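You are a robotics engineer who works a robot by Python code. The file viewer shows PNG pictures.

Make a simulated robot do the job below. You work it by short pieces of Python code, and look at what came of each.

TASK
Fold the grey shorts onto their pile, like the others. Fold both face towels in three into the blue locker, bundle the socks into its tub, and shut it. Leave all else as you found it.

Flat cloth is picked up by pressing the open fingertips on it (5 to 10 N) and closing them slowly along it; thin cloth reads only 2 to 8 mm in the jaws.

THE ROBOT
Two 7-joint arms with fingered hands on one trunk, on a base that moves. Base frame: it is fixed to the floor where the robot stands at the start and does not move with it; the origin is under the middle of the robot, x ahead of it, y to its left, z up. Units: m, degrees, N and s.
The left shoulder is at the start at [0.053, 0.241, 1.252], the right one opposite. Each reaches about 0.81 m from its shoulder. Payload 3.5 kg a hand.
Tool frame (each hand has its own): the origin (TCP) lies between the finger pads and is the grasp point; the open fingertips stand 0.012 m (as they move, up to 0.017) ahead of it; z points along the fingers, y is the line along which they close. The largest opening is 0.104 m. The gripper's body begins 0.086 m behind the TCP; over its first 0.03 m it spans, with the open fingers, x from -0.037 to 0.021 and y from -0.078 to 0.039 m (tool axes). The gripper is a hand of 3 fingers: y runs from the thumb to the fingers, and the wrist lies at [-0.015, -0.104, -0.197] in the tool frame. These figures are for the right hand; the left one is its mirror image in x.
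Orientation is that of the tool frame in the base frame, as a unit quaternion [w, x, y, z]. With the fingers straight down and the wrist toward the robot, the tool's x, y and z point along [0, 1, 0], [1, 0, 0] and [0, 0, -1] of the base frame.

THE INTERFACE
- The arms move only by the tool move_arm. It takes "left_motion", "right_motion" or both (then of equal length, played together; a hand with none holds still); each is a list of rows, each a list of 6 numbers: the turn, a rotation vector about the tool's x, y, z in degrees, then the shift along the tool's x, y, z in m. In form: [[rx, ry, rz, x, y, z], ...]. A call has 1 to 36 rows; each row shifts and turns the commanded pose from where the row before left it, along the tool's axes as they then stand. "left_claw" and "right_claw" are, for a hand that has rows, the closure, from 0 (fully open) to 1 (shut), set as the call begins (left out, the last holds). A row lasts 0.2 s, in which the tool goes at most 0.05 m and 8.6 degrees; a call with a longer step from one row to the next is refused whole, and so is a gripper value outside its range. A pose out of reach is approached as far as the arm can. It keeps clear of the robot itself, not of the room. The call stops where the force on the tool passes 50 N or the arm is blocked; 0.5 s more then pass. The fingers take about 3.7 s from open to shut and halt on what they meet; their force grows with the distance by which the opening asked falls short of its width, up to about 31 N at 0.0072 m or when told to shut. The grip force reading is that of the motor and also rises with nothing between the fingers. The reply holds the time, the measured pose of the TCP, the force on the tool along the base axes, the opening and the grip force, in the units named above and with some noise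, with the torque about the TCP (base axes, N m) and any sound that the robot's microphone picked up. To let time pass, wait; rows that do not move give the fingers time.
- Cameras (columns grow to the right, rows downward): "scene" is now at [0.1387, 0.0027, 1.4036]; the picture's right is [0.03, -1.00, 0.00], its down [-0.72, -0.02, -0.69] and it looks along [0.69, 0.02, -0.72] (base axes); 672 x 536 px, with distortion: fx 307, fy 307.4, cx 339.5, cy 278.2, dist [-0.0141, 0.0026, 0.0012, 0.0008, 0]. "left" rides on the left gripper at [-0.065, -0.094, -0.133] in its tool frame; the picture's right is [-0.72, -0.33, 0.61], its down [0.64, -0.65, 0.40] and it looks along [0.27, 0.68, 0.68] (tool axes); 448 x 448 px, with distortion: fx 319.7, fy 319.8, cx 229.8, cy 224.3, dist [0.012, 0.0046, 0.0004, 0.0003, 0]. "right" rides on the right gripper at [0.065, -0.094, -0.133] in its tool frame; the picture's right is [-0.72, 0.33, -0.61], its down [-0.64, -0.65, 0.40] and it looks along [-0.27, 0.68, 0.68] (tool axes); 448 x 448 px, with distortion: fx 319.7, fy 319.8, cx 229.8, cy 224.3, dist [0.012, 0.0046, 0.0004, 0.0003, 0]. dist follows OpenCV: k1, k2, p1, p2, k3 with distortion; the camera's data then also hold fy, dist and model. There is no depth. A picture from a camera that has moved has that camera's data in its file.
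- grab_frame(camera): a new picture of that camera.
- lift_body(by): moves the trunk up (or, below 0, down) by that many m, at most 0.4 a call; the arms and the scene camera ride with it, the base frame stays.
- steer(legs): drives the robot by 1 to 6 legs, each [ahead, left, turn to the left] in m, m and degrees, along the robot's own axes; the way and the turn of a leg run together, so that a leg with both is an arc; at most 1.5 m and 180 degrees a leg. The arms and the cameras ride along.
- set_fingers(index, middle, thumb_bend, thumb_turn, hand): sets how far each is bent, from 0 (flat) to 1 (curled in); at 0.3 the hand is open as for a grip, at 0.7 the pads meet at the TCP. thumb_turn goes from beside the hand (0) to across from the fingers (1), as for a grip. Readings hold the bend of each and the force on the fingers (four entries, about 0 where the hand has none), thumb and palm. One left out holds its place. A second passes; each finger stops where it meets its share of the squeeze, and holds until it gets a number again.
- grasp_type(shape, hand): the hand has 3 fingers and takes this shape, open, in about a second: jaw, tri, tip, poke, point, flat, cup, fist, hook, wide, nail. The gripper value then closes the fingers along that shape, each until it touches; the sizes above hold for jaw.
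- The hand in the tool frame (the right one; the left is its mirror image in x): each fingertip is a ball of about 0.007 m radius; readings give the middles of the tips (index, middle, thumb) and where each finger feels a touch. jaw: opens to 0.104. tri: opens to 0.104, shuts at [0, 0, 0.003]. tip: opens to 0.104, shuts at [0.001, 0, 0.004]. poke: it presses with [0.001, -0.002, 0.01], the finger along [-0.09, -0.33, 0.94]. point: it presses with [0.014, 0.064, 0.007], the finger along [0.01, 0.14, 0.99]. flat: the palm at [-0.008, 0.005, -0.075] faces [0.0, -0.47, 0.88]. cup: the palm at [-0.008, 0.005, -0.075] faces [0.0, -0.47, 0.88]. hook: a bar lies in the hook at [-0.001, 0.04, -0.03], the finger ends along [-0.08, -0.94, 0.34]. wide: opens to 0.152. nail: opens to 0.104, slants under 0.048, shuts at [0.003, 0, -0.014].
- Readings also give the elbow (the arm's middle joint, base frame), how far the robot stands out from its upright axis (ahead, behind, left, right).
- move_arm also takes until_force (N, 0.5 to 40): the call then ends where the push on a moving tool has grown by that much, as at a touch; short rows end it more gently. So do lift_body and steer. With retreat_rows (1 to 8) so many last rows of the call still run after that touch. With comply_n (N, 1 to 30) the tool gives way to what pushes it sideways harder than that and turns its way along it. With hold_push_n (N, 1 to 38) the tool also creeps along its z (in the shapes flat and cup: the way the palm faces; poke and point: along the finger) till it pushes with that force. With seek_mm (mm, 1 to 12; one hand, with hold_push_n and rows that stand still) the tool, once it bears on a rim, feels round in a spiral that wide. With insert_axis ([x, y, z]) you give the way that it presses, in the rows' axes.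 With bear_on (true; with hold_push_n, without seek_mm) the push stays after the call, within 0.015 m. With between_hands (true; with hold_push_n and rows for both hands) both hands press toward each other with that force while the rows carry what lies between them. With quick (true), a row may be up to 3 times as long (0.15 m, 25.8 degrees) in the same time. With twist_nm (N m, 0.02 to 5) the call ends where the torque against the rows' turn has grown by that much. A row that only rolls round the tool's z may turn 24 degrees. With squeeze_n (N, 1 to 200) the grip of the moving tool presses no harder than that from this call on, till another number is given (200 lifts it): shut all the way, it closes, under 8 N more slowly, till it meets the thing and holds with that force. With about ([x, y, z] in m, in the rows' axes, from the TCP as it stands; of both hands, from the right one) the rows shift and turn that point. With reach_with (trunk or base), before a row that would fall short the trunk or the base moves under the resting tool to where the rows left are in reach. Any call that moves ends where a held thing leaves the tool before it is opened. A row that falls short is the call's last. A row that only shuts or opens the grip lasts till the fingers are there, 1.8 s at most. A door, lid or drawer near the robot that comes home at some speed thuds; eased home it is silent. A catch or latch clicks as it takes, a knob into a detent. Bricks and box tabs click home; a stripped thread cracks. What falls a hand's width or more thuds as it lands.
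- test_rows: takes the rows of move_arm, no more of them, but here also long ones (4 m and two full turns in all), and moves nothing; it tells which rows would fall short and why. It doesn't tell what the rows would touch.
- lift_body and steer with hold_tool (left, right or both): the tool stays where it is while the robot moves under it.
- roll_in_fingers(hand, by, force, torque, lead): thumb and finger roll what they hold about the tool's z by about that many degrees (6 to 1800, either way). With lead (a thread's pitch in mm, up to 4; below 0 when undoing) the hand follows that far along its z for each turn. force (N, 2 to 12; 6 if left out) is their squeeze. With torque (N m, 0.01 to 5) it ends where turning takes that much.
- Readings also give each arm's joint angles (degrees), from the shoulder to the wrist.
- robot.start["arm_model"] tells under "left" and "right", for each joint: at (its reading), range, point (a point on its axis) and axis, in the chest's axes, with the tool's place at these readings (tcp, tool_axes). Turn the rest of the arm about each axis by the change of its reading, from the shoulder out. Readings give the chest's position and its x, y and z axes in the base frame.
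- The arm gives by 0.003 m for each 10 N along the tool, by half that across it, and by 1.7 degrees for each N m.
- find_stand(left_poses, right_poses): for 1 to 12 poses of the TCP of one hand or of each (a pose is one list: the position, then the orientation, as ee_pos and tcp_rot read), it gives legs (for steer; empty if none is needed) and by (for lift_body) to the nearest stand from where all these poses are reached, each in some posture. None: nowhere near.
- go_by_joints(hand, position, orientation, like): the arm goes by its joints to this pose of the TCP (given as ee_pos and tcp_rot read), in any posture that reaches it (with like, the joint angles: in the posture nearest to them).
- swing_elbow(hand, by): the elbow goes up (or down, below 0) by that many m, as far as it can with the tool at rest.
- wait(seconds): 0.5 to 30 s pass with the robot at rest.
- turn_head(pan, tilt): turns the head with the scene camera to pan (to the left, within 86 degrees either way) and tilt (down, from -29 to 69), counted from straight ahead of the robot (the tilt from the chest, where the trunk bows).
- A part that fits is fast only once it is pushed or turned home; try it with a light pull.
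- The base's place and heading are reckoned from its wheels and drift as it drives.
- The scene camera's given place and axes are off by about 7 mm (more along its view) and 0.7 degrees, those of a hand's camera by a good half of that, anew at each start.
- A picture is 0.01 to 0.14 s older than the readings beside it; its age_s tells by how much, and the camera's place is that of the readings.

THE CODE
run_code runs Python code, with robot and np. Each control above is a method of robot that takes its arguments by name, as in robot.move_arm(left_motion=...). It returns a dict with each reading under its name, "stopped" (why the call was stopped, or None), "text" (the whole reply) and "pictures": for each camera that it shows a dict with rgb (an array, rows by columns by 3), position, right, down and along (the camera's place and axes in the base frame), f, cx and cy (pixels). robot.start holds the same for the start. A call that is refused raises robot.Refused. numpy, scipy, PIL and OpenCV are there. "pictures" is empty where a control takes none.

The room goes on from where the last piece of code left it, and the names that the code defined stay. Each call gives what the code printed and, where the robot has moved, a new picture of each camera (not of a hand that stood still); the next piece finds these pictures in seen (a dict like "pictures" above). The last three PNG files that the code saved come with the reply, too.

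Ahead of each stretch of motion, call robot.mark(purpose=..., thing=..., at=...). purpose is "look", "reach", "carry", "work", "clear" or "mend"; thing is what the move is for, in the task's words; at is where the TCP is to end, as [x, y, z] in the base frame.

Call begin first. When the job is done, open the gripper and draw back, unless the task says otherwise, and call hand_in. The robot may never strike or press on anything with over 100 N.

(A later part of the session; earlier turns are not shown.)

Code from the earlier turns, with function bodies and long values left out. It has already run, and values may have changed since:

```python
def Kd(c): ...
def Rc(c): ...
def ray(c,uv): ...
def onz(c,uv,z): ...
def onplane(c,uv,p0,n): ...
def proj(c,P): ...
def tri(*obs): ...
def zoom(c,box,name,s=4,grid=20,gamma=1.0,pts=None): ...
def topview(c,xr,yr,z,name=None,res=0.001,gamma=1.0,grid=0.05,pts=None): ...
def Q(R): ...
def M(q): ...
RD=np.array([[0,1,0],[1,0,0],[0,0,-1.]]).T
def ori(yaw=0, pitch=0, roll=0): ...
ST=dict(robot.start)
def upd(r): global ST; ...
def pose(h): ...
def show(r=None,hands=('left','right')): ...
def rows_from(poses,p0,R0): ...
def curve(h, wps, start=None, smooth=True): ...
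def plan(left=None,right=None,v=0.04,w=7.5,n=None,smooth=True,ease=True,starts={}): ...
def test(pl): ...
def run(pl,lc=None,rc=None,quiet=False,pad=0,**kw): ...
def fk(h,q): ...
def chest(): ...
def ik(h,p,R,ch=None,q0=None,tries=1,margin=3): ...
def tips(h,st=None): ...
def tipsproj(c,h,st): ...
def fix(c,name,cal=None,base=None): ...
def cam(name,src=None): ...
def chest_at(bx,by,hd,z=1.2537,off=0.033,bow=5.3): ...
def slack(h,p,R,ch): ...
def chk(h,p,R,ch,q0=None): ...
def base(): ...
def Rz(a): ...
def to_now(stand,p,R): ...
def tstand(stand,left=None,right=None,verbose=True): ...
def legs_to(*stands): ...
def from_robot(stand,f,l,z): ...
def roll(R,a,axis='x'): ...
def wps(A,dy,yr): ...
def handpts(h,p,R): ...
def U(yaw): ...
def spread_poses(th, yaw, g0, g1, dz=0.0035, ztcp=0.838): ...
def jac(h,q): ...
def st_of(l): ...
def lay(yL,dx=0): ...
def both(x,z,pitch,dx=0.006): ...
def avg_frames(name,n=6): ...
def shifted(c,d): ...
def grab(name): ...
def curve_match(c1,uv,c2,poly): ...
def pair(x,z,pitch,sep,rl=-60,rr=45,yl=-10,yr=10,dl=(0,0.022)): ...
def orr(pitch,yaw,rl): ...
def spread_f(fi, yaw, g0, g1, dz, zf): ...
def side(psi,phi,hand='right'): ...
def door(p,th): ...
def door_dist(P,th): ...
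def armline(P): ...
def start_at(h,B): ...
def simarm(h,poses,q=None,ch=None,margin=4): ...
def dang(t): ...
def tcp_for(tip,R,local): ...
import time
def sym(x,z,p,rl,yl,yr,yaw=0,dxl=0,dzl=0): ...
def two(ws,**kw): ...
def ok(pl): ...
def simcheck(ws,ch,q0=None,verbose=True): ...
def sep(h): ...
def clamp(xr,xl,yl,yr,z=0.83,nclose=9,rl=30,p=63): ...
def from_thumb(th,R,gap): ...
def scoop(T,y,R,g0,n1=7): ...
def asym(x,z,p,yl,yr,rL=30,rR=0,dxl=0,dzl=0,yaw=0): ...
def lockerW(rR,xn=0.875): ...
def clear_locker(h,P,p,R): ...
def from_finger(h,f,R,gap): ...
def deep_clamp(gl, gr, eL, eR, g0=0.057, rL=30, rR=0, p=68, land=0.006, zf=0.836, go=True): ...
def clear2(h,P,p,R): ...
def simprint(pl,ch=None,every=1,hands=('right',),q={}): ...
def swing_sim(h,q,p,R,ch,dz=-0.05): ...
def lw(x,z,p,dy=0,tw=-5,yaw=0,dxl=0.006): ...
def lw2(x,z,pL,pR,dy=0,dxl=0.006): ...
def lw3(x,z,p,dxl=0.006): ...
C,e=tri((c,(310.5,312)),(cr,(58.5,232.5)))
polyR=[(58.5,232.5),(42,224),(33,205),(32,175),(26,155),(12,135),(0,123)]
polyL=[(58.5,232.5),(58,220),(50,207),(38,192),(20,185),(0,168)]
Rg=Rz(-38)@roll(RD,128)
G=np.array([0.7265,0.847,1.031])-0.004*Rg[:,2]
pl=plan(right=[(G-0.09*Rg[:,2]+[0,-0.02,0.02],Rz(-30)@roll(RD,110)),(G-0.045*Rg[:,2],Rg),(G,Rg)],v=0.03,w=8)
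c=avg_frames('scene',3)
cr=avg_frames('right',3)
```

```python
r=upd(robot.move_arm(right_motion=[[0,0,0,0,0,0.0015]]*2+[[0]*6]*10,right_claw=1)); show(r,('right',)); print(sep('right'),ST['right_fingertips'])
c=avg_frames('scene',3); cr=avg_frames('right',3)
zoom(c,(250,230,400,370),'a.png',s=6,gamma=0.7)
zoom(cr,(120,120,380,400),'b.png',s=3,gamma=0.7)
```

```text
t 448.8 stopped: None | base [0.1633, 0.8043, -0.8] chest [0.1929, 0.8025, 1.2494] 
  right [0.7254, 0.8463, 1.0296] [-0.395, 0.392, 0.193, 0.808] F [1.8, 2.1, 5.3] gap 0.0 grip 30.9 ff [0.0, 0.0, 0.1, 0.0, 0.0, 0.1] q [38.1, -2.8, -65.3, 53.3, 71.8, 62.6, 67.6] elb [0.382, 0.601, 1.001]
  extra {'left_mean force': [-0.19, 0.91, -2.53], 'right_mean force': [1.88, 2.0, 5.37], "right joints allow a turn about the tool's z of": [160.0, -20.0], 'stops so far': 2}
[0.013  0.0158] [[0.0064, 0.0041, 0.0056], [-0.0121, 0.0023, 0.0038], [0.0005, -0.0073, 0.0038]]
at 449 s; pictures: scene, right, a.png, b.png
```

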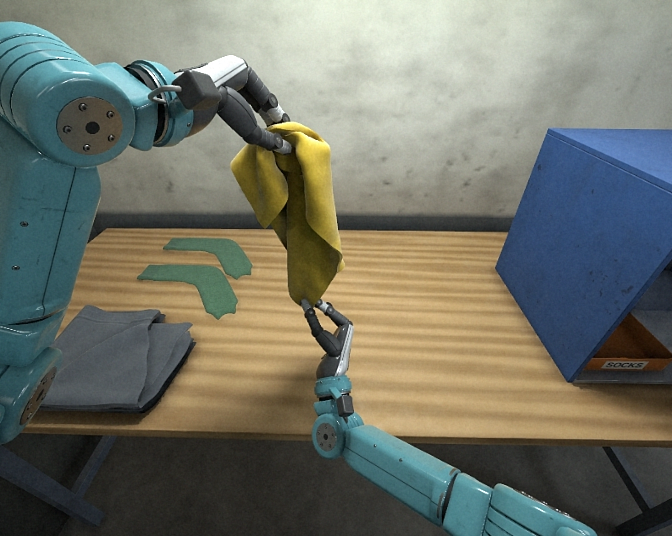

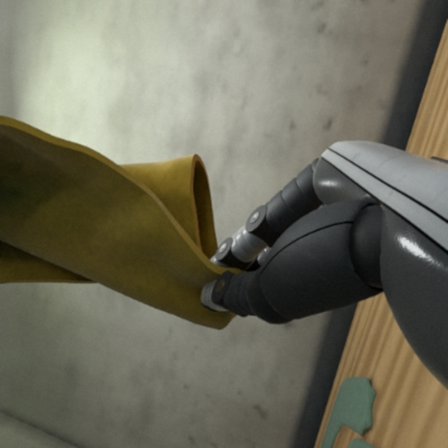

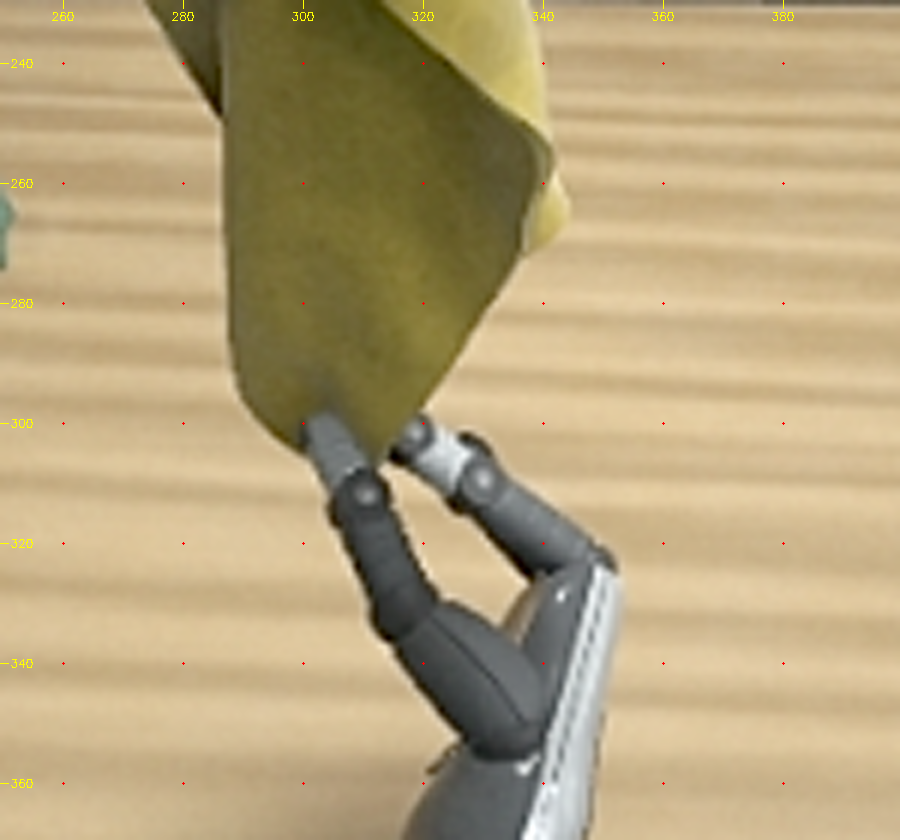

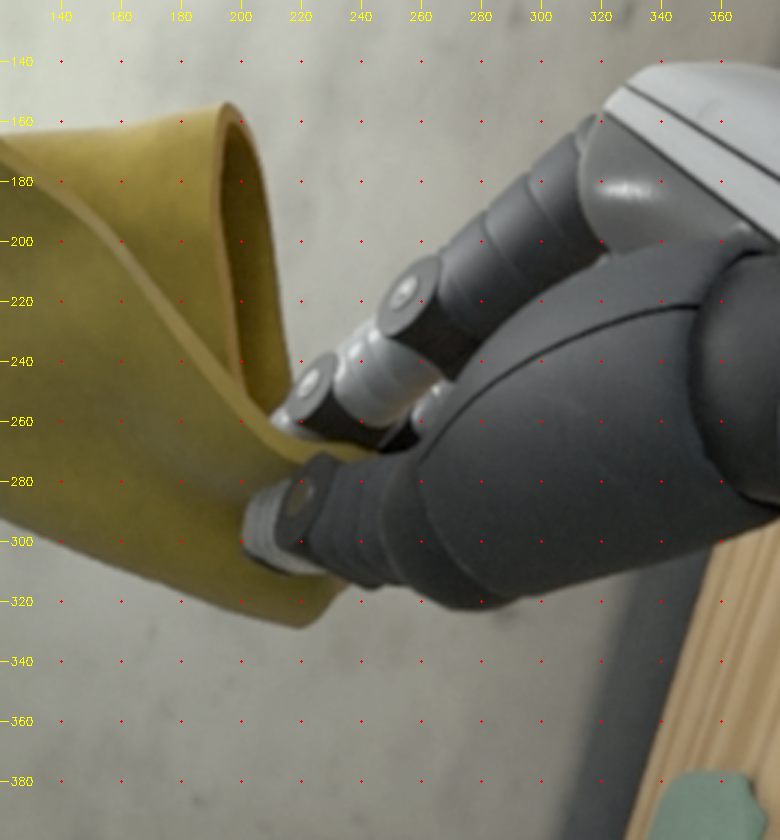

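```python
robot.mark(purpose='work',thing='yellow face towel',at=[0.73,0.72,1.36])
pl=plan(right=[([0.73,0.73,1.11],Rz(-22)@roll(RD,98)),([0.73,0.68,1.25],orr(12,-8,58)),([0.73,0.72,1.36],orr(20,0,22))],
        left=[([0.73,0.885,1.28],orr(30,0,-38)),([0.73,0.905,1.23],orr(22,0,-42)),([0.73,0.895,1.185],orr(15,0,-45))],v=0.035,w=8)
if ok(pl):
    run(pl)
    run({'left':([[0]*6]*6,None)},lc=0.45,quiet=True)
    pl=plan(left=[([0.70,0.99,1.19],orr(8,0,-55))],v=0.03); run(pl,pad=3)
```

```text
16 rows: every row is in reach
t 453.0 stopped: None | base [0.1633, 0.8043, -0.8] chest [0.1928, 0.8022, 1.2492] 
  left [0.7298, 0.8943, 1.185] [0.354, 0.683, 0.612, -0.185] F [0.2, 0.6, -2.2] gap 0.0 grip 31.6 ff [0.0, 0.0, 0.0, 0.0, 0.0, 0.1] q [53.5, 26.4, -21.3, 109.6, 49.8, -71.8, 52.5] elb [0.439, 1.165, 1.083]
  right [0.731, 0.7199, 1.3607] [-0.011, 0.662, 0.706, 0.253] F [0.1, -0.1, 1.0] gap 0.0 grip 31.3 ff [0.0, 0.1, 0.0, 0.0, 0.0, 0.0] q [92.3, 14.3, -31.1, 92.6, 41.9, -98.9, 49.7] elb [0.506, 0.498, 1.256]
  extra {"left joints allow a turn about the tool's z of": [140.0, -150.0], "right joints allow a turn about the tool's z of": [100.0, -100.0], 'stops so far': 2}
t 456.8 stopped: None | base [0.1633, 0.8043, -0.8] chest [0.1929, 0.8025, 1.2492] 
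  left [0.7002, 0.9896, 1.1898] [0.372, 0.648, 0.604, -0.278] F [0.4, 0.1, -2.8] gap 0.0574 grip 0.1 ff [0.0, 0.0, 0.0, 0.0, 0.0, 0.0] q [44.5, 36.8, -5.4, 108.8, 72.0, -72.6, 46.8] elb [0.393, 1.219, 1.077]
  extra {'left_mean force': [0.27, 0.33, -2.89], 'right_mean force': [0.18, -0.27, 1.0], "left joints allow a turn about the tool's z of": [120.0, -150.0], 'stops so far': 2}
at 457 s; pictures: scene, right, left
```

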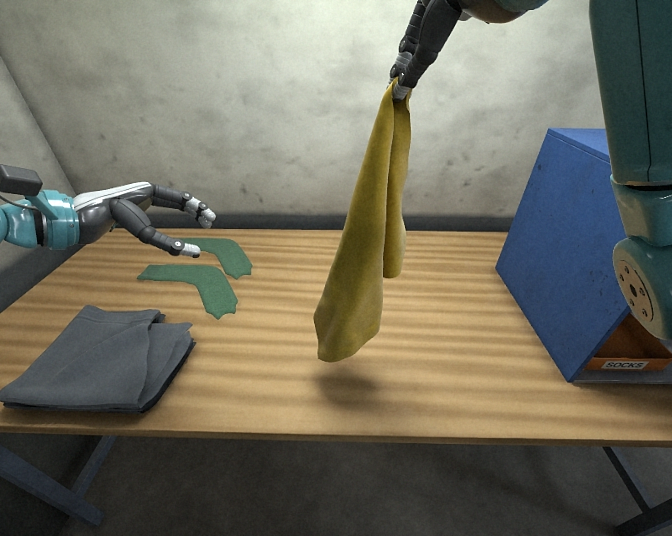

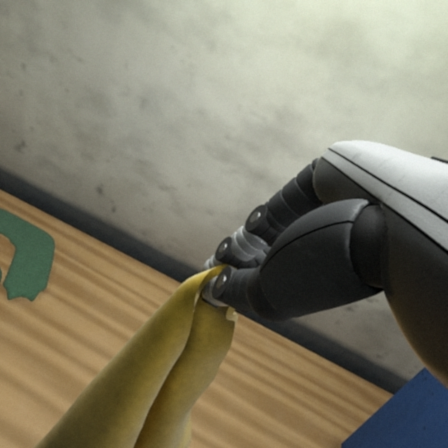

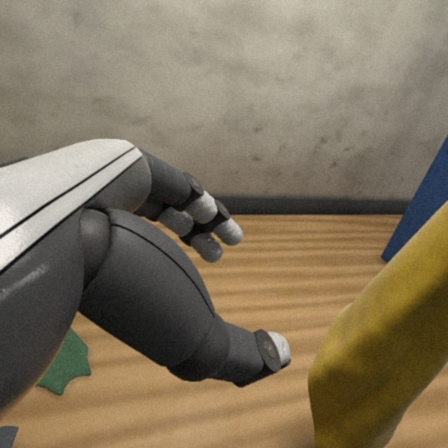

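```python
time.sleep(3.5)
c=avg_frames('scene',5); cl=avg_frames('left',5); cr=avg_frames('right',5)
zoom(c,(280,60,460,380),'a.png',s=4,gamma=0.7)
zoom(cl,(260,120,448,448),'b.png',s=3,gamma=0.7)
zoom(cr,(0,230,300,448),'c.png',s=4,gamma=0.7)
```

```text
at 463 s; pictures: a.png, b.png, c.png
```

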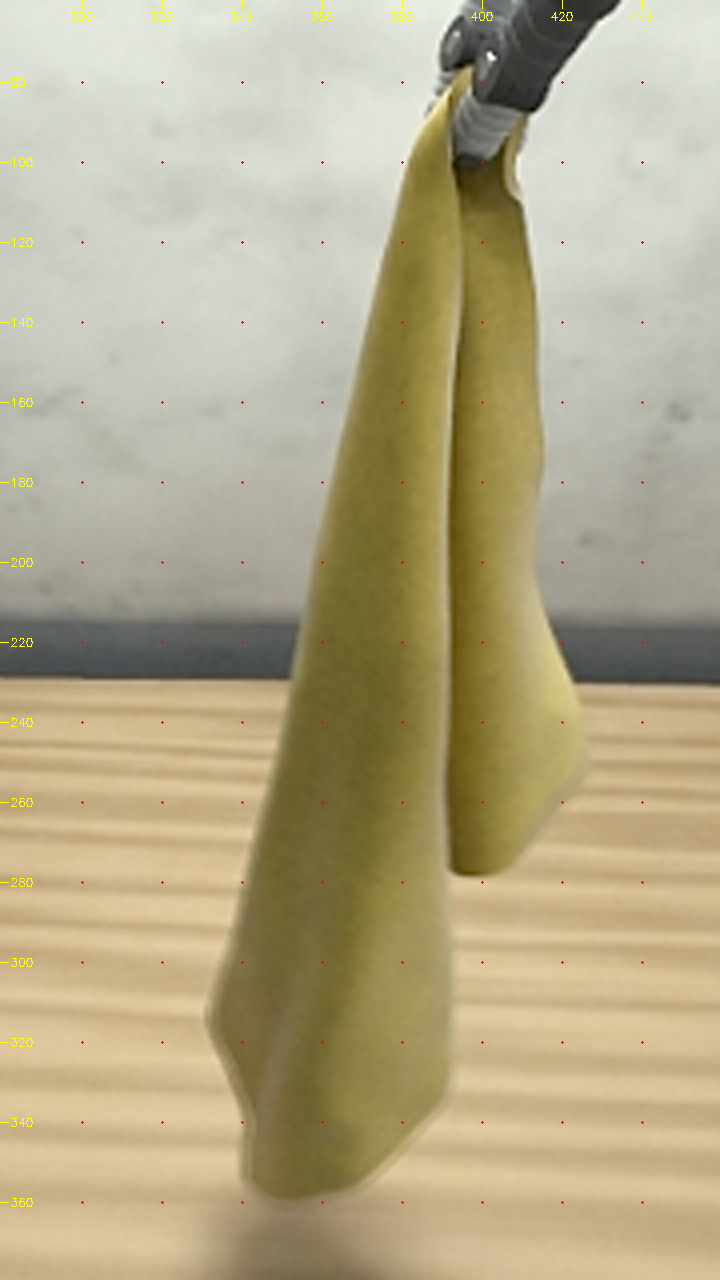

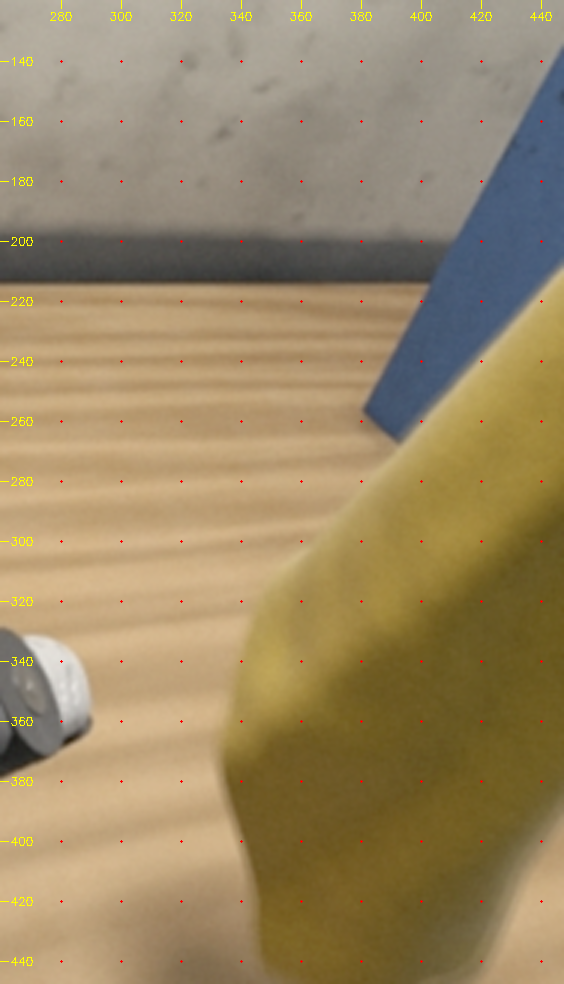

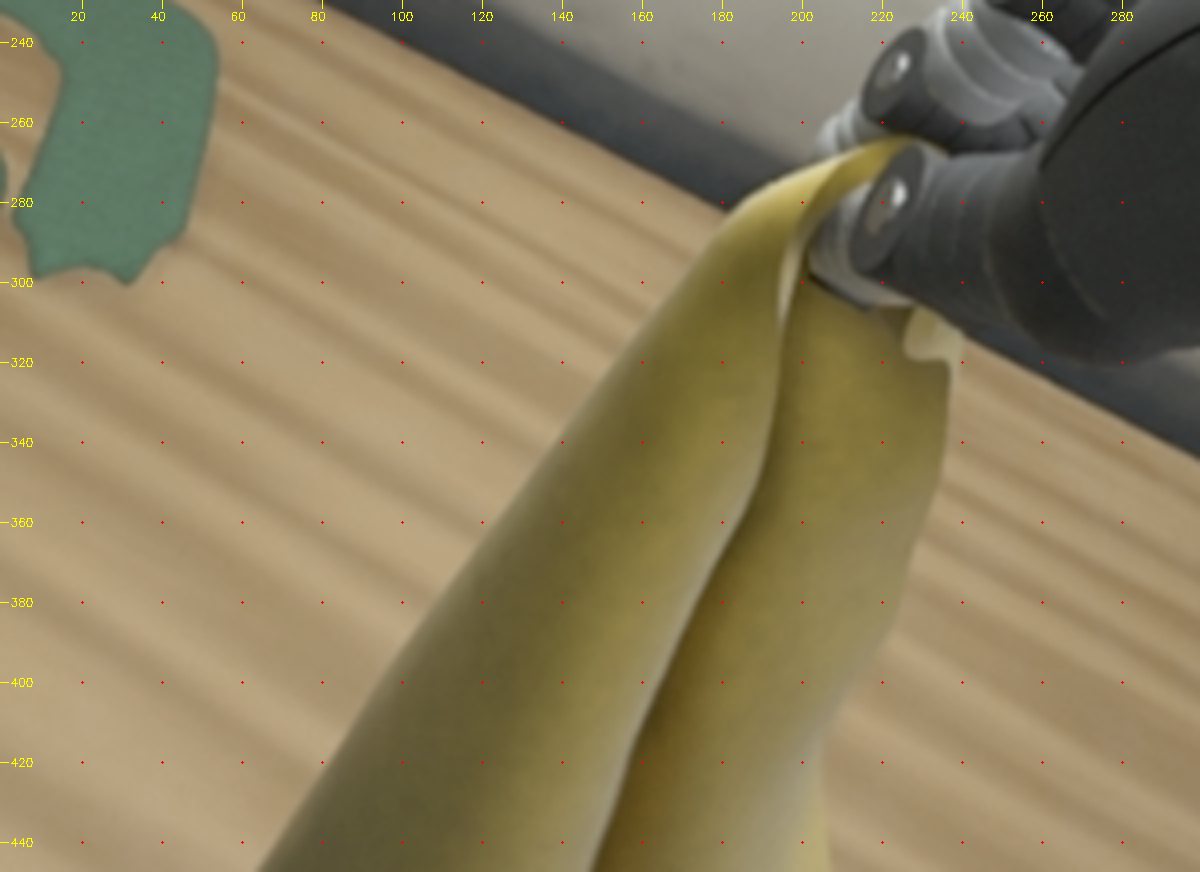

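```python
def yellow(c,thr=40):
    im=c['rgb'].astype(int); return (im[...,0]-im[...,2]>thr)&(np.abs(im[...,0]-im[...,1])<0.2*im[...,0])&(im[...,2]<0.45*im[...,0])
def track(n=8,dt=0.15,box=(280,200,480,400)):
    out=[]
    for i in range(n):
        f=robot.grab_frame(camera='scene'); m=yellow(f['pictures']['scene'])[box[1]:box[3],box[0]:box[2]]
        ys,xs=np.nonzero(m); out.append((xs.min()+box[0],xs.max()+box[0],ys.max()+box[1])); time.sleep(dt)
    return np.array(out)
print(track().T)
upd(robot.wait(seconds=4)); print(track().T)
c=grab('scene'); cl=grab('left')
zoom(c,(280,180,460,380),'a.png',s=5,gamma=0.7)
zoom(cl,(260,120,448,448),'b.png',s=3,gamma=0.7)
```

```text
[[335 335 335 335 335 335 335 336]
 [413 413 413 413 413 413 413 413]
 [364 364 364 364 364 364 364 364]]
[[334 335 335 334 335 335 334 335]
 [423 423 423 423 423 423 423 423]
 [361 361 361 361 360 360 360 360]]
at 468 s; pictures: scene, a.png, b.png
```

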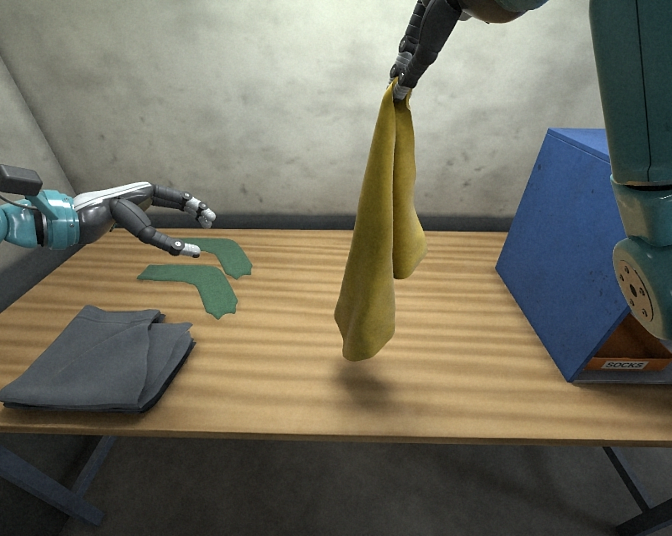

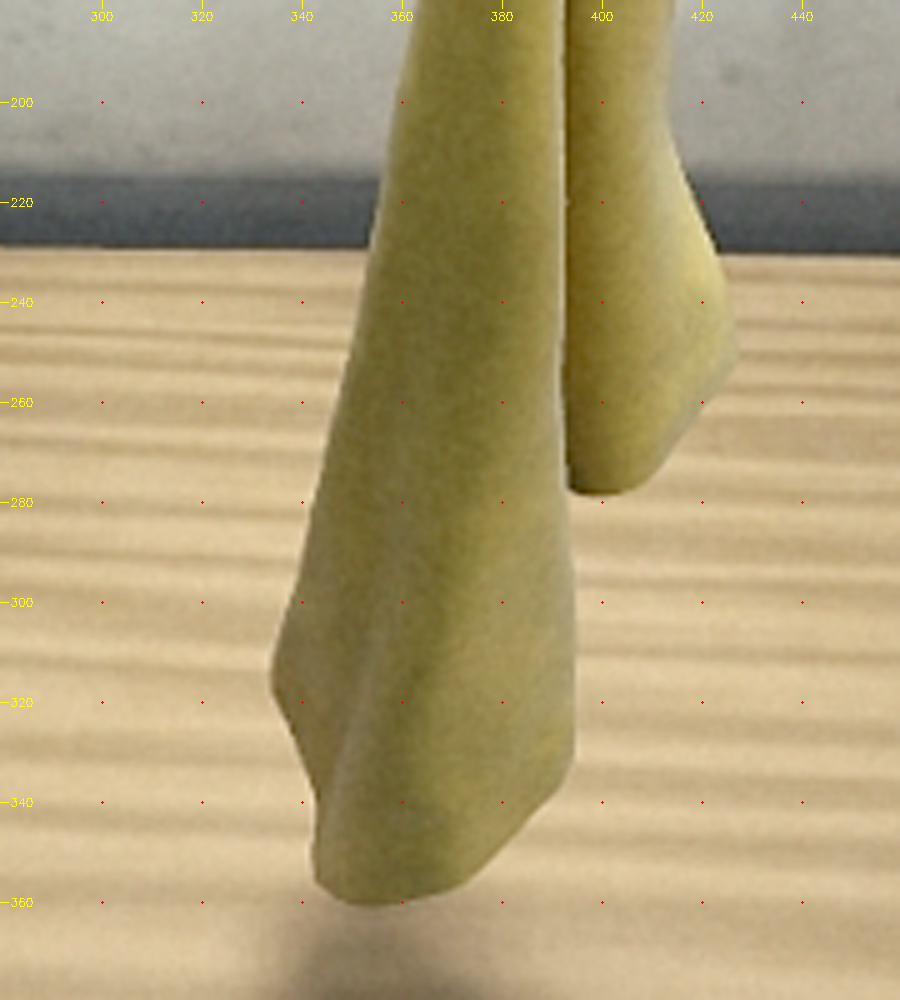

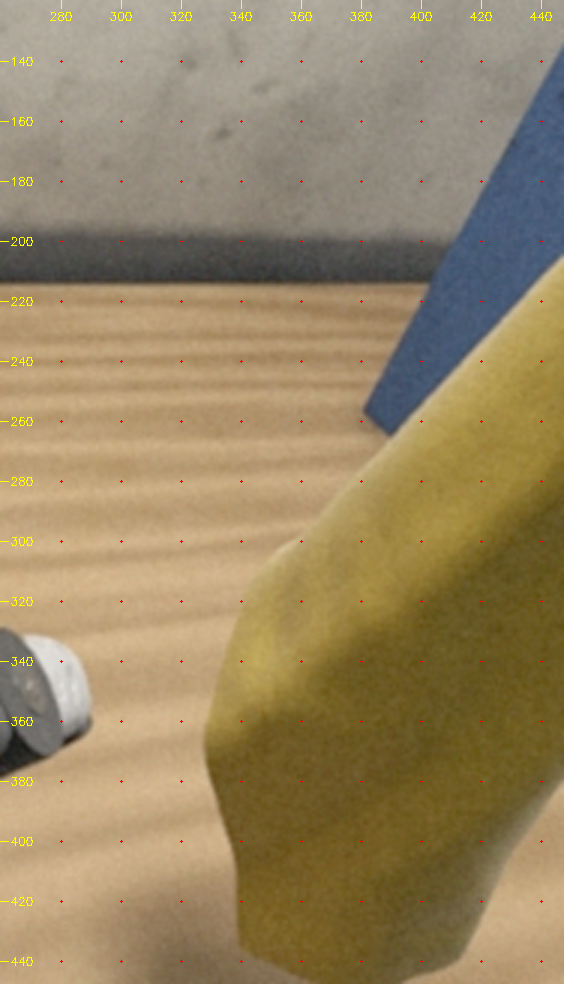

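```python
polyL=[(448,205),(362,298),(345,312),(333,340),(328,367),(338,405),(339,435),(370,447),(412,440),(430,400),(448,378)]
for uv in [(334,315),(343,338),(343,355),(355,361),(372,357),(394,334),(394,300)]:
    # all near-crossings of the epipolar line
    P=np.array(polyL,float); d=np.concatenate([np.linspace(P[i],P[i+1],30) for i in range(len(P)-1)])
    rs=[tri((c,uv),(cl,q)) for q in d]; er=np.array([np.abs(e).sum() for p,e in rs])
    ks=[k for k in range(1,len(d)-1) if er[k]<=er[k-1] and er[k]<er[k+1] and er[k]<8]
    print(uv,[(d[k].round().tolist(),rs[k][0].round(3).tolist(),round(float(np.linalg.norm(rs[k][0]-pose('right')[0])),3),round(er[k],1)) for k in ks])
print(c['position'],cl['position'])
```

```text
(334, 315) [([329.0, 372.0], [0.748, 0.8, 0.972], 0.398, np.float64(0.4)), ([429.0, 403.0], [0.658, 0.8, 1.062], 0.318, np.float64(0.0)), ([430.0, 400.0], [0.658, 0.799, 1.063], 0.316, np.float64(2.6))]
(343, 338) [([338.0, 405.0], [0.728, 0.782, 0.926], 0.439, np.float64(0.2)), ([416.0, 432.0], [0.655, 0.785, 1.011], 0.363, np.float64(0.7))]
(343, 355) [([339.0, 434.0], [0.708, 0.783, 0.897], 0.469, np.float64(0.3)), ([373.0, 447.0], [0.673, 0.784, 0.942], 0.427, np.float64(0.1))]
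(355, 361) [([339.0, 432.0], [0.721, 0.756, 0.86], 0.502, np.float64(0.3)), ([376.0, 446.0], [0.678, 0.761, 0.917], 0.448, np.float64(0.3))]
(372, 357) [([338.0, 411.0], [0.757, 0.714, 0.825], 0.536, np.float64(0.3)), ([413.0, 439.0], [0.666, 0.731, 0.944], 0.421, np.float64(0.3))]
(394, 334) [([329.0, 361.0], [0.855, 0.643, 0.791], 0.588, np.float64(0.4)), ([328.0, 367.0], [0.852, 0.646, 0.788], 0.59, np.float64(6.4)), ([436.0, 392.0], [0.688, 0.691, 0.982], 0.382, np.float64(0.3))]
(394, 300) [([342.0, 319.0], [0.865, 0.654, 0.902], 0.482, np.float64(0.3))]
[0.3135 0.798  1.407 ] [0.5902 1.0593 1.2999]
at 468 s; pictures: none, as the robot has not moved
```

```python
for psi,p_,r_,P in[(90,25,10,[0.66,0.78,1.31]),(110,30,5,[0.62,0.80,1.31]),(130,35,0,[0.60,0.80,1.31]),(110,25,15,[0.58,0.78,1.31])]:
    print(psi,p_,r_,round(slack('right',P,Rz(psi)@orr(p_,0,r_),chest()),3)); ok(plan(right=[(P,Rz(psi)@orr(p_,0,r_))],w=8))
```

```text
90 25 10 0.536
12 rows: every row is in reach
110 30 5 0.54
15 rows: every row is in reach
130 35 0 0.562
17 rows: every row is in reach
110 25 15 0.531
15 rows: every row is in reach
at 468 s; pictures: scene
```

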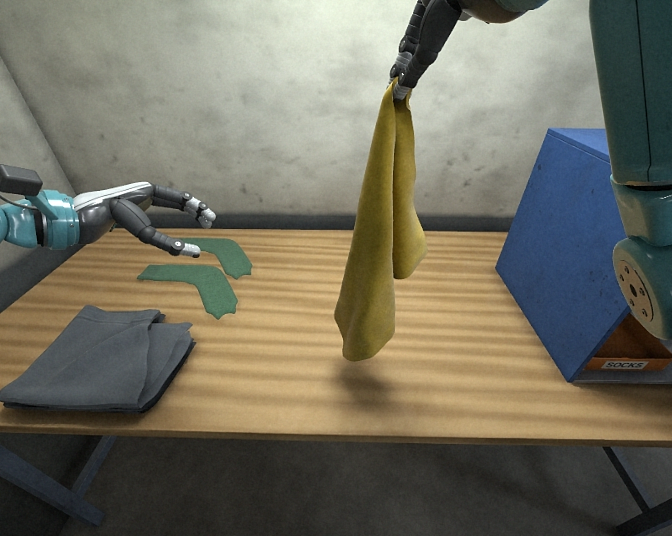

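```python
pl=plan(right=[([0.612,0.80,1.315],Rz(120)@orr(30,0,8))],left=[([0.60,1.03,1.10],orr(0,10,-62))],w=6.5)
if ok(pl):
    run(pl); upd(robot.wait(seconds=3))
c=grab('scene'); cl=grab('left'); cr=grab('right')
zoom(c,(240,120,440,470),'a.png',s=4,gamma=0.7)
```

```text
19 rows: every row is in reach
t 472.6 stopped: None | base [0.1632, 0.8043, -0.8] chest [0.193, 0.8025, 1.2488] 
  left [0.5994, 1.0305, 1.1005] [0.393, 0.551, 0.656, -0.333] F [0.2, 1.0, -2.6] gap 0.0574 grip 0.0 ff [0.0, 0.1, 0.0, 0.1, 0.1, 0.0] q [5.2, 38.2, 17.5, 129.9, 73.7, -65.7, 53.5] elb [0.244, 1.236, 1.015]
  right [0.6119, 0.8005, 1.3152] [-0.134, -0.264, 0.926, 0.232] F [-0.4, 0.7, 0.7] gap 0.0 grip 31.0 ff [0.0, 0.0, 0.1, 0.0, 0.1, 0.0] q [102.7, 1.1, -45.0, 34.4, 129.1, -110.3, -57.1] elb [0.507, 0.573, 1.305]
  extra {"left joints allow a turn about the tool's z of": [210.0, -130.0], "right joints allow a turn about the tool's z of": [180.0, 0.0], 'stops so far': 2}
at 476 s; pictures: scene, right, left, a.png
```

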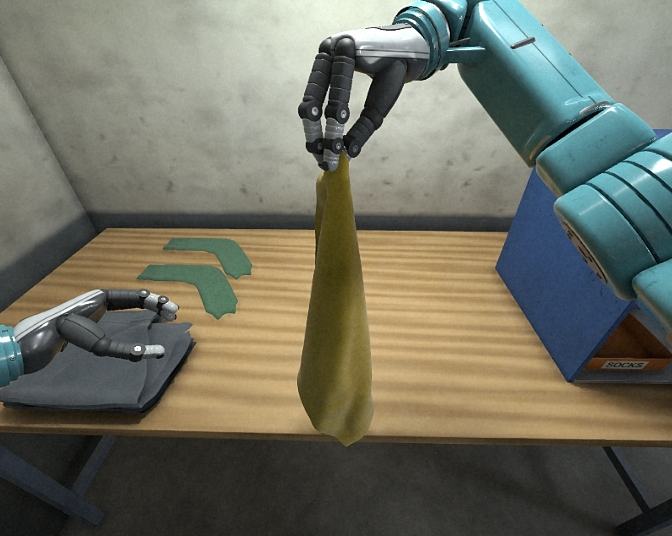

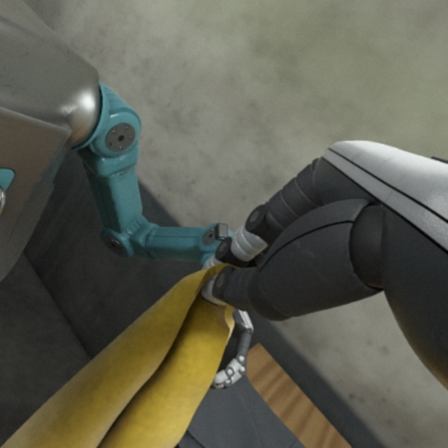

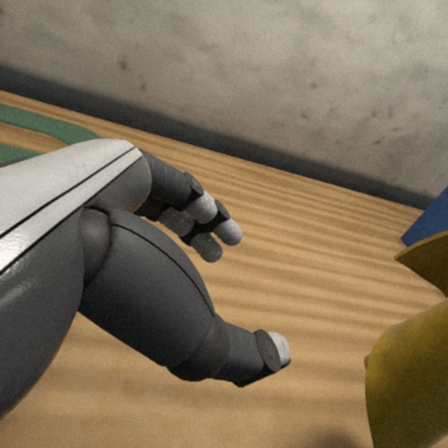

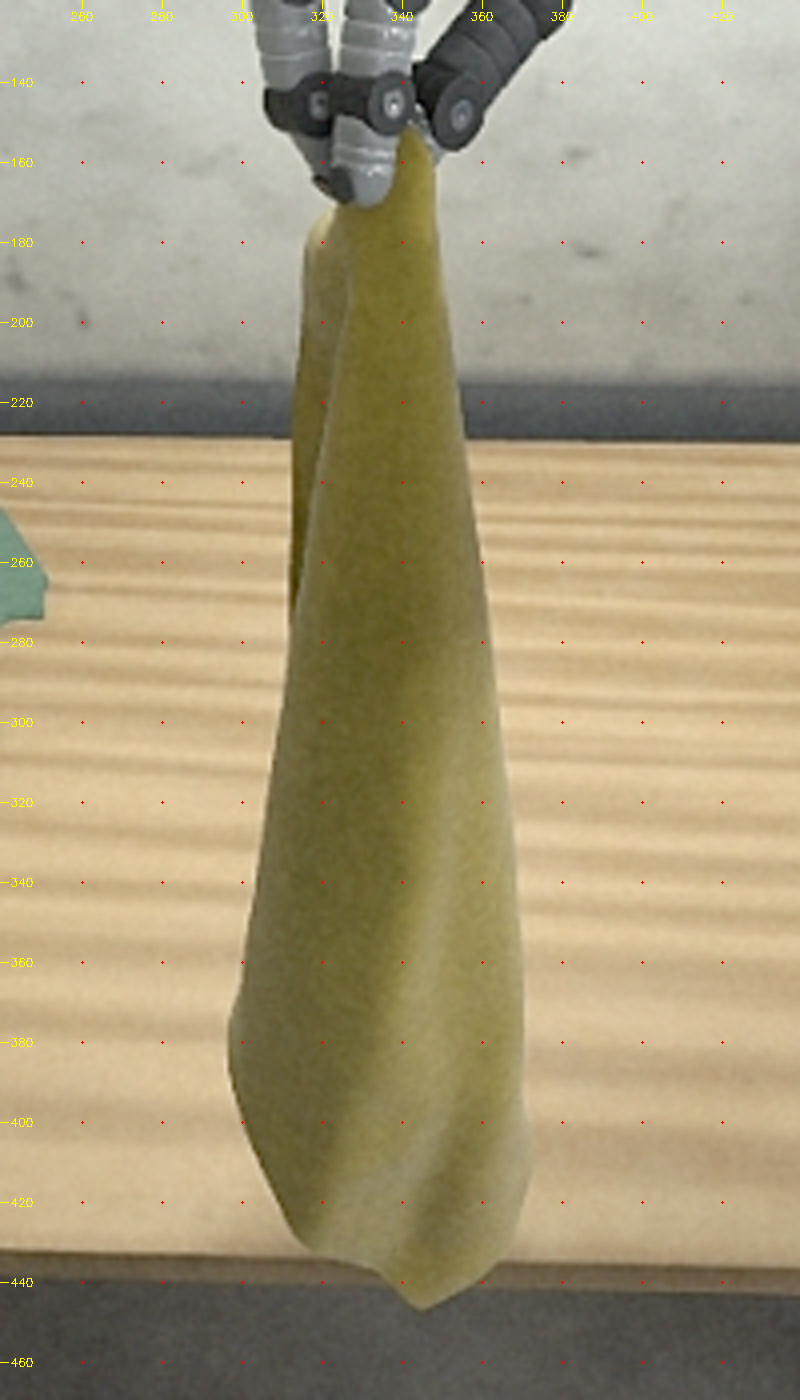

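```python
zoom(cl,(330,200,448,400),'b.png',s=5,gamma=0.6)
clE=cl
v=ray(cl,(395.5,258)); o=np.array(cl['position']); A=pose('right')[0]
for t in np.arange(0.24,0.42,0.02): P=o+v/np.linalg.norm(v)*t; print(round(t,2),P.round(3),round(np.linalg.norm(P-A),3),proj(c,P).round())
```

```text
0.24 [0.62  0.919 1.118] 0.231 [246. 307.]
0.26 [0.63  0.904 1.11 ] 0.231 [259. 306.]
0.28 [0.64  0.89  1.101] 0.233 [272. 305.]
0.3 [0.651 0.875 1.093] 0.237 [283. 304.]
0.32 [0.661 0.86  1.085] 0.243 [295. 303.]
0.34 [0.672 0.845 1.077] 0.25 [305. 302.]
0.36 [0.682 0.83  1.069] 0.258 [315. 302.]
0.38 [0.693 0.815 1.06 ] 0.268 [325. 301.]
0.4 [0.703 0.8   1.052] 0.279 [334. 300.]
at 476 s; pictures: b.png
```

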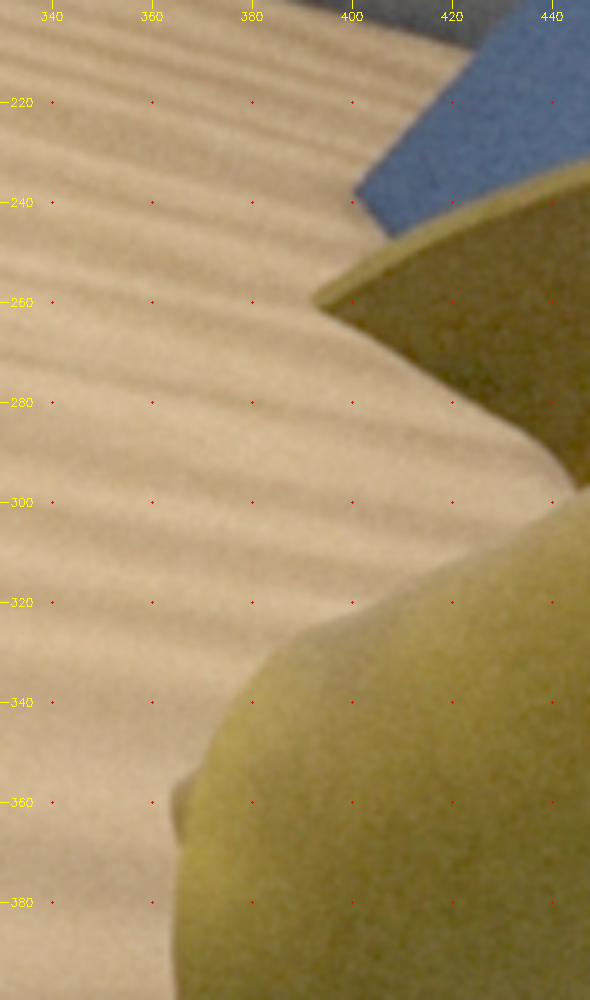

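```python
robot.mark(purpose='reach',thing='yellow face towel',at=[0.685,0.80,1.07])
pl=plan(left=[([0.69,0.915,1.07],orr(0,-5,-78))],v=0.03)
if ok(pl): run(pl,pad=2)
cl=grab('left'); c=grab('scene')
zoom(cl,(200,120,448,420),'b.png',s=4,gamma=0.6,pts=[proj(cl,onz(clE,(392,260),z)) for z in (1.05,1.06,1.07)])
```

```text
6 rows: every row is in reach
t 477.9 stopped: None | base [0.1633, 0.8043, -0.8] chest [0.1929, 0.8026, 1.2488] 
  left [0.6893, 0.9148, 1.0702] [0.422, 0.573, 0.525, -0.466] F [0.5, 1.1, -3.6] gap 0.0574 grip 0.1 ff [0.1, 0.0, 0.1, 0.0, 0.0, 0.0] q [26.6, 22.0, -5.5, 98.3, 83.9, -59.0, 32.2] elb [0.345, 1.152, 0.995]
  extra {'left_mean force': [0.46, 0.64, -3.84], 'right_mean force': [-0.5, 0.49, 1.03], "left joints allow a turn about the tool's z of": [100.0, -140.0], 'stops so far': 2}
at 478 s; pictures: scene, left, b.png
```

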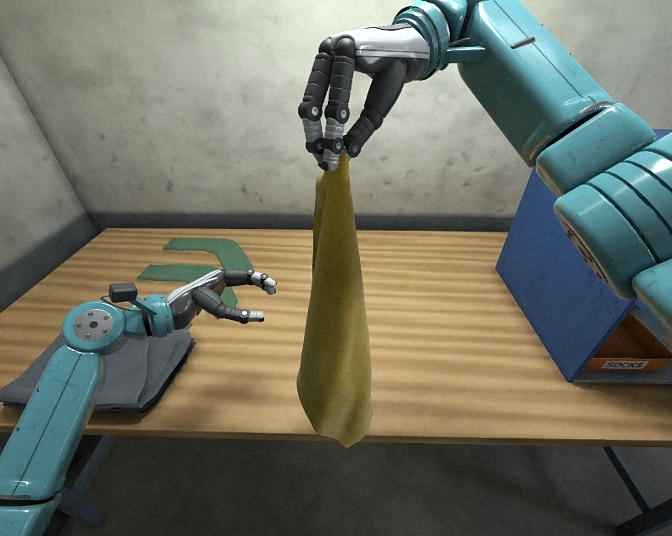

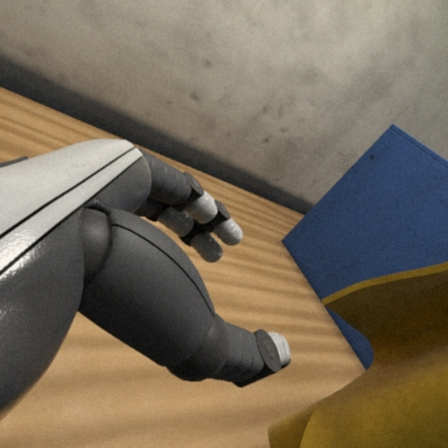

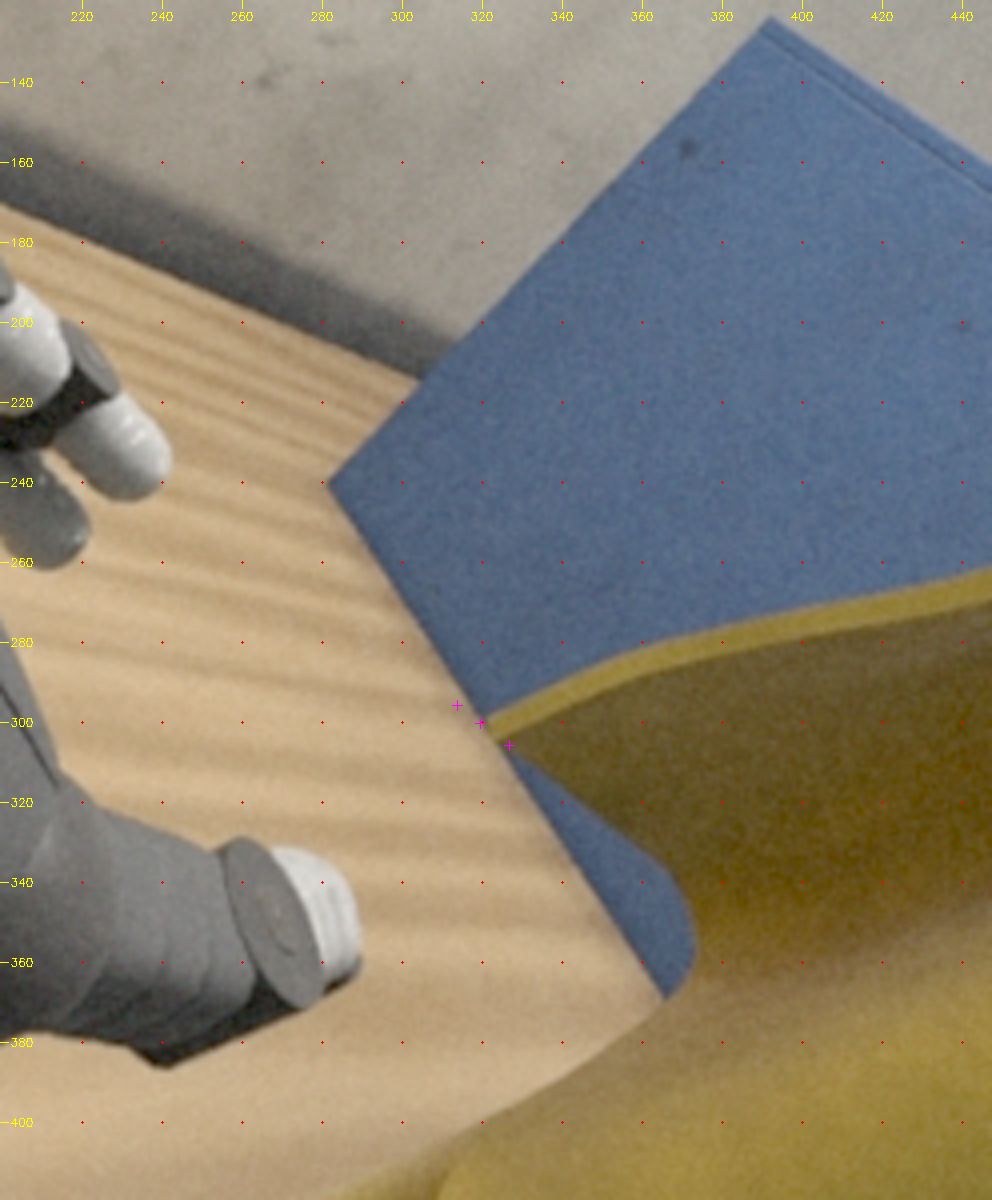

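```python
S_,e=tri((clE,(392,260)),(cl,(322.5,302))); print(S_.round(4),e,np.linalg.norm(S_-A))
for uv in[(410,246),(430,238),(447,233)]: print('short',[np.round(x,3) for x in curve_match(clE,uv,cl,[(322.5,302),(360,284),(400,275),(448,265)])])
for uv in[(410,270.5),(420,277),(438,289)]: print('long',[np.round(x,3) for x in curve_match(clE,uv,cl,[(324,305),(345,321),(366,337),(373,355),(366,369)])])
```

```text
[0.6841 0.8291 1.064 ] [[0.1, -0.1], [-0.1, 0.2]] 0.2630194210460161
short [array([0.676, 0.835, 1.09 ]), array([354., 287.]), array([[ 0.1, -0.1],
       [-0.1,  0.1]])]
short [array([0.67 , 0.832, 1.107]), array([383., 279.]), array([[ 0. , -0.1],
       [-0.1,  0.1]])]
short [array([0.665, 0.826, 1.119]), array([407., 274.]), array([[-0.,  0.],
       [ 0., -0.]])]
long [array([0.65 , 0.849, 1.082]), array([359., 332.]), array([[-0.4,  0.5],
       [ 0.6, -0.7]])]
long [array([0.655, 0.823, 1.072]), array([361., 333.]), array([[-0.4,  0.5],
       [ 0.5, -0.7]])]
long [array([0.661, 0.775, 1.054]), array([366., 337.]), array([[-0.3,  0.3],
       [ 0.4, -0.5]])]
at 478 s; pictures: none, as the robot has not moved
```

```python
es=np.array([0.672,0.833,1.10])-S_; es/=np.linalg.norm(es)
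els=[]
for cc,uv in((cl,(350,324.5)),(clE,(420,277))):
    n1=np.cross(S_-np.array(cc['position']),ray(cc,uv)); el=np.cross(n1,es); el/=np.linalg.norm(el)
    if np.linalg.norm(proj(cc,S_+0.03*el)-uv)>np.linalg.norm(proj(cc,S_-0.03*el)-uv): el=-el
    els.append(el); print(el.round(2))
el=np.mean(els,0); el/=np.linalg.norm(el); nrm=np.cross(es,el); nrm*=np.sign(nrm[0]); print('es',es.round(2),'el',el.round(2),'n',nrm.round(2))
a=np.radians(33); zt=el*np.cos(a)+es*np.sin(a); Rg=np.array([np.cross(nrm,zt),nrm,zt]).T
G=S_+0.017*es+0.019*el-0.004*zt; print(G.round(3),Rg.round(2),slack('left',G,Rg,chest()),handpts('left',G,Rg).round(3))
pl=plan(left=[(G-0.05*zt+[0,0.005,0.008],Rg),(G,Rg)],v=0.025,w=8); ok(pl)
```

```text
[-0.56 -0.82 -0.1 ]
[-0.52 -0.85 -0.08]
es [-0.32  0.1   0.94] el [-0.54 -0.84 -0.09] n [ 0.78 -0.54  0.32]
[0.671 0.817 1.077] [[-0.03  0.78 -0.63]
 [-0.54 -0.54 -0.65]
 [-0.84  0.32  0.44]] 0.5840382872015681 [[0.663 0.81  1.082]
 [0.683 0.989 1.043]
 [0.713 0.992 0.944]
 [0.761 0.836 1.061]
 [0.756 0.851 1.019]
 [0.711 0.932 0.983]]
11 rows: left hand would fall short: row 8 (row 8: the arm is stretched; short by 0.011 m and 7.0 degrees; the last pose is in reach with the trunk moved by -0.1 m; with reach_with the robot looks for a place from which the rows are in reach)
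at 478 s; pictures: scene
```

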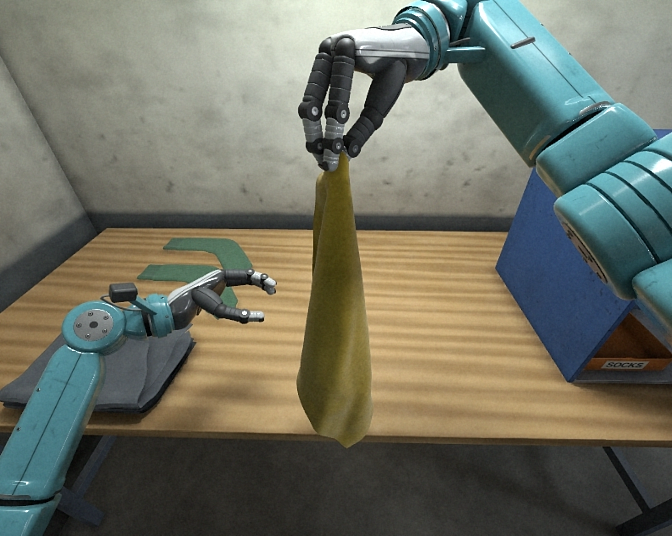

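```python
Rg2=Rz(14)@Rg; zt2=Rg2[:,2]; G=S_+0.017*es+0.019*el-0.004*zt2
pl=plan(left=[(G-0.045*zt2+[0,0.008,0.008],Rg2),(G,Rg2)],v=0.025,w=8)
if ok(pl): run(pl,lc=0.57,pad=1)
cl=grab('left'); c=grab('scene')
zoom(cl,(170,170,448,420),'b.png',s=4,gamma=0.6)
```

```text
10 rows: every row is in reach
t 480.3 stopped: None | base [0.1633, 0.8043, -0.8] chest [0.1928, 0.8026, 1.2495] 
  left [0.6715, 0.8184, 1.0767] [-0.552, -0.501, -0.179, 0.642] F [0.4, 0.3, -4.4] gap 0.0451 grip 0.0 ff [0.0, 0.0, 0.1, 0.1, 0.0, 0.0] q [36.9, -1.6, -6.2, 51.9, 127.5, -78.1, -15.9] elb [0.397, 1.029, 1.005]
  extra {"left joints allow a turn about the tool's z of": [20.0, -110.0], 'stops so far': 2}
at 480 s; pictures: scene, left, b.png
```

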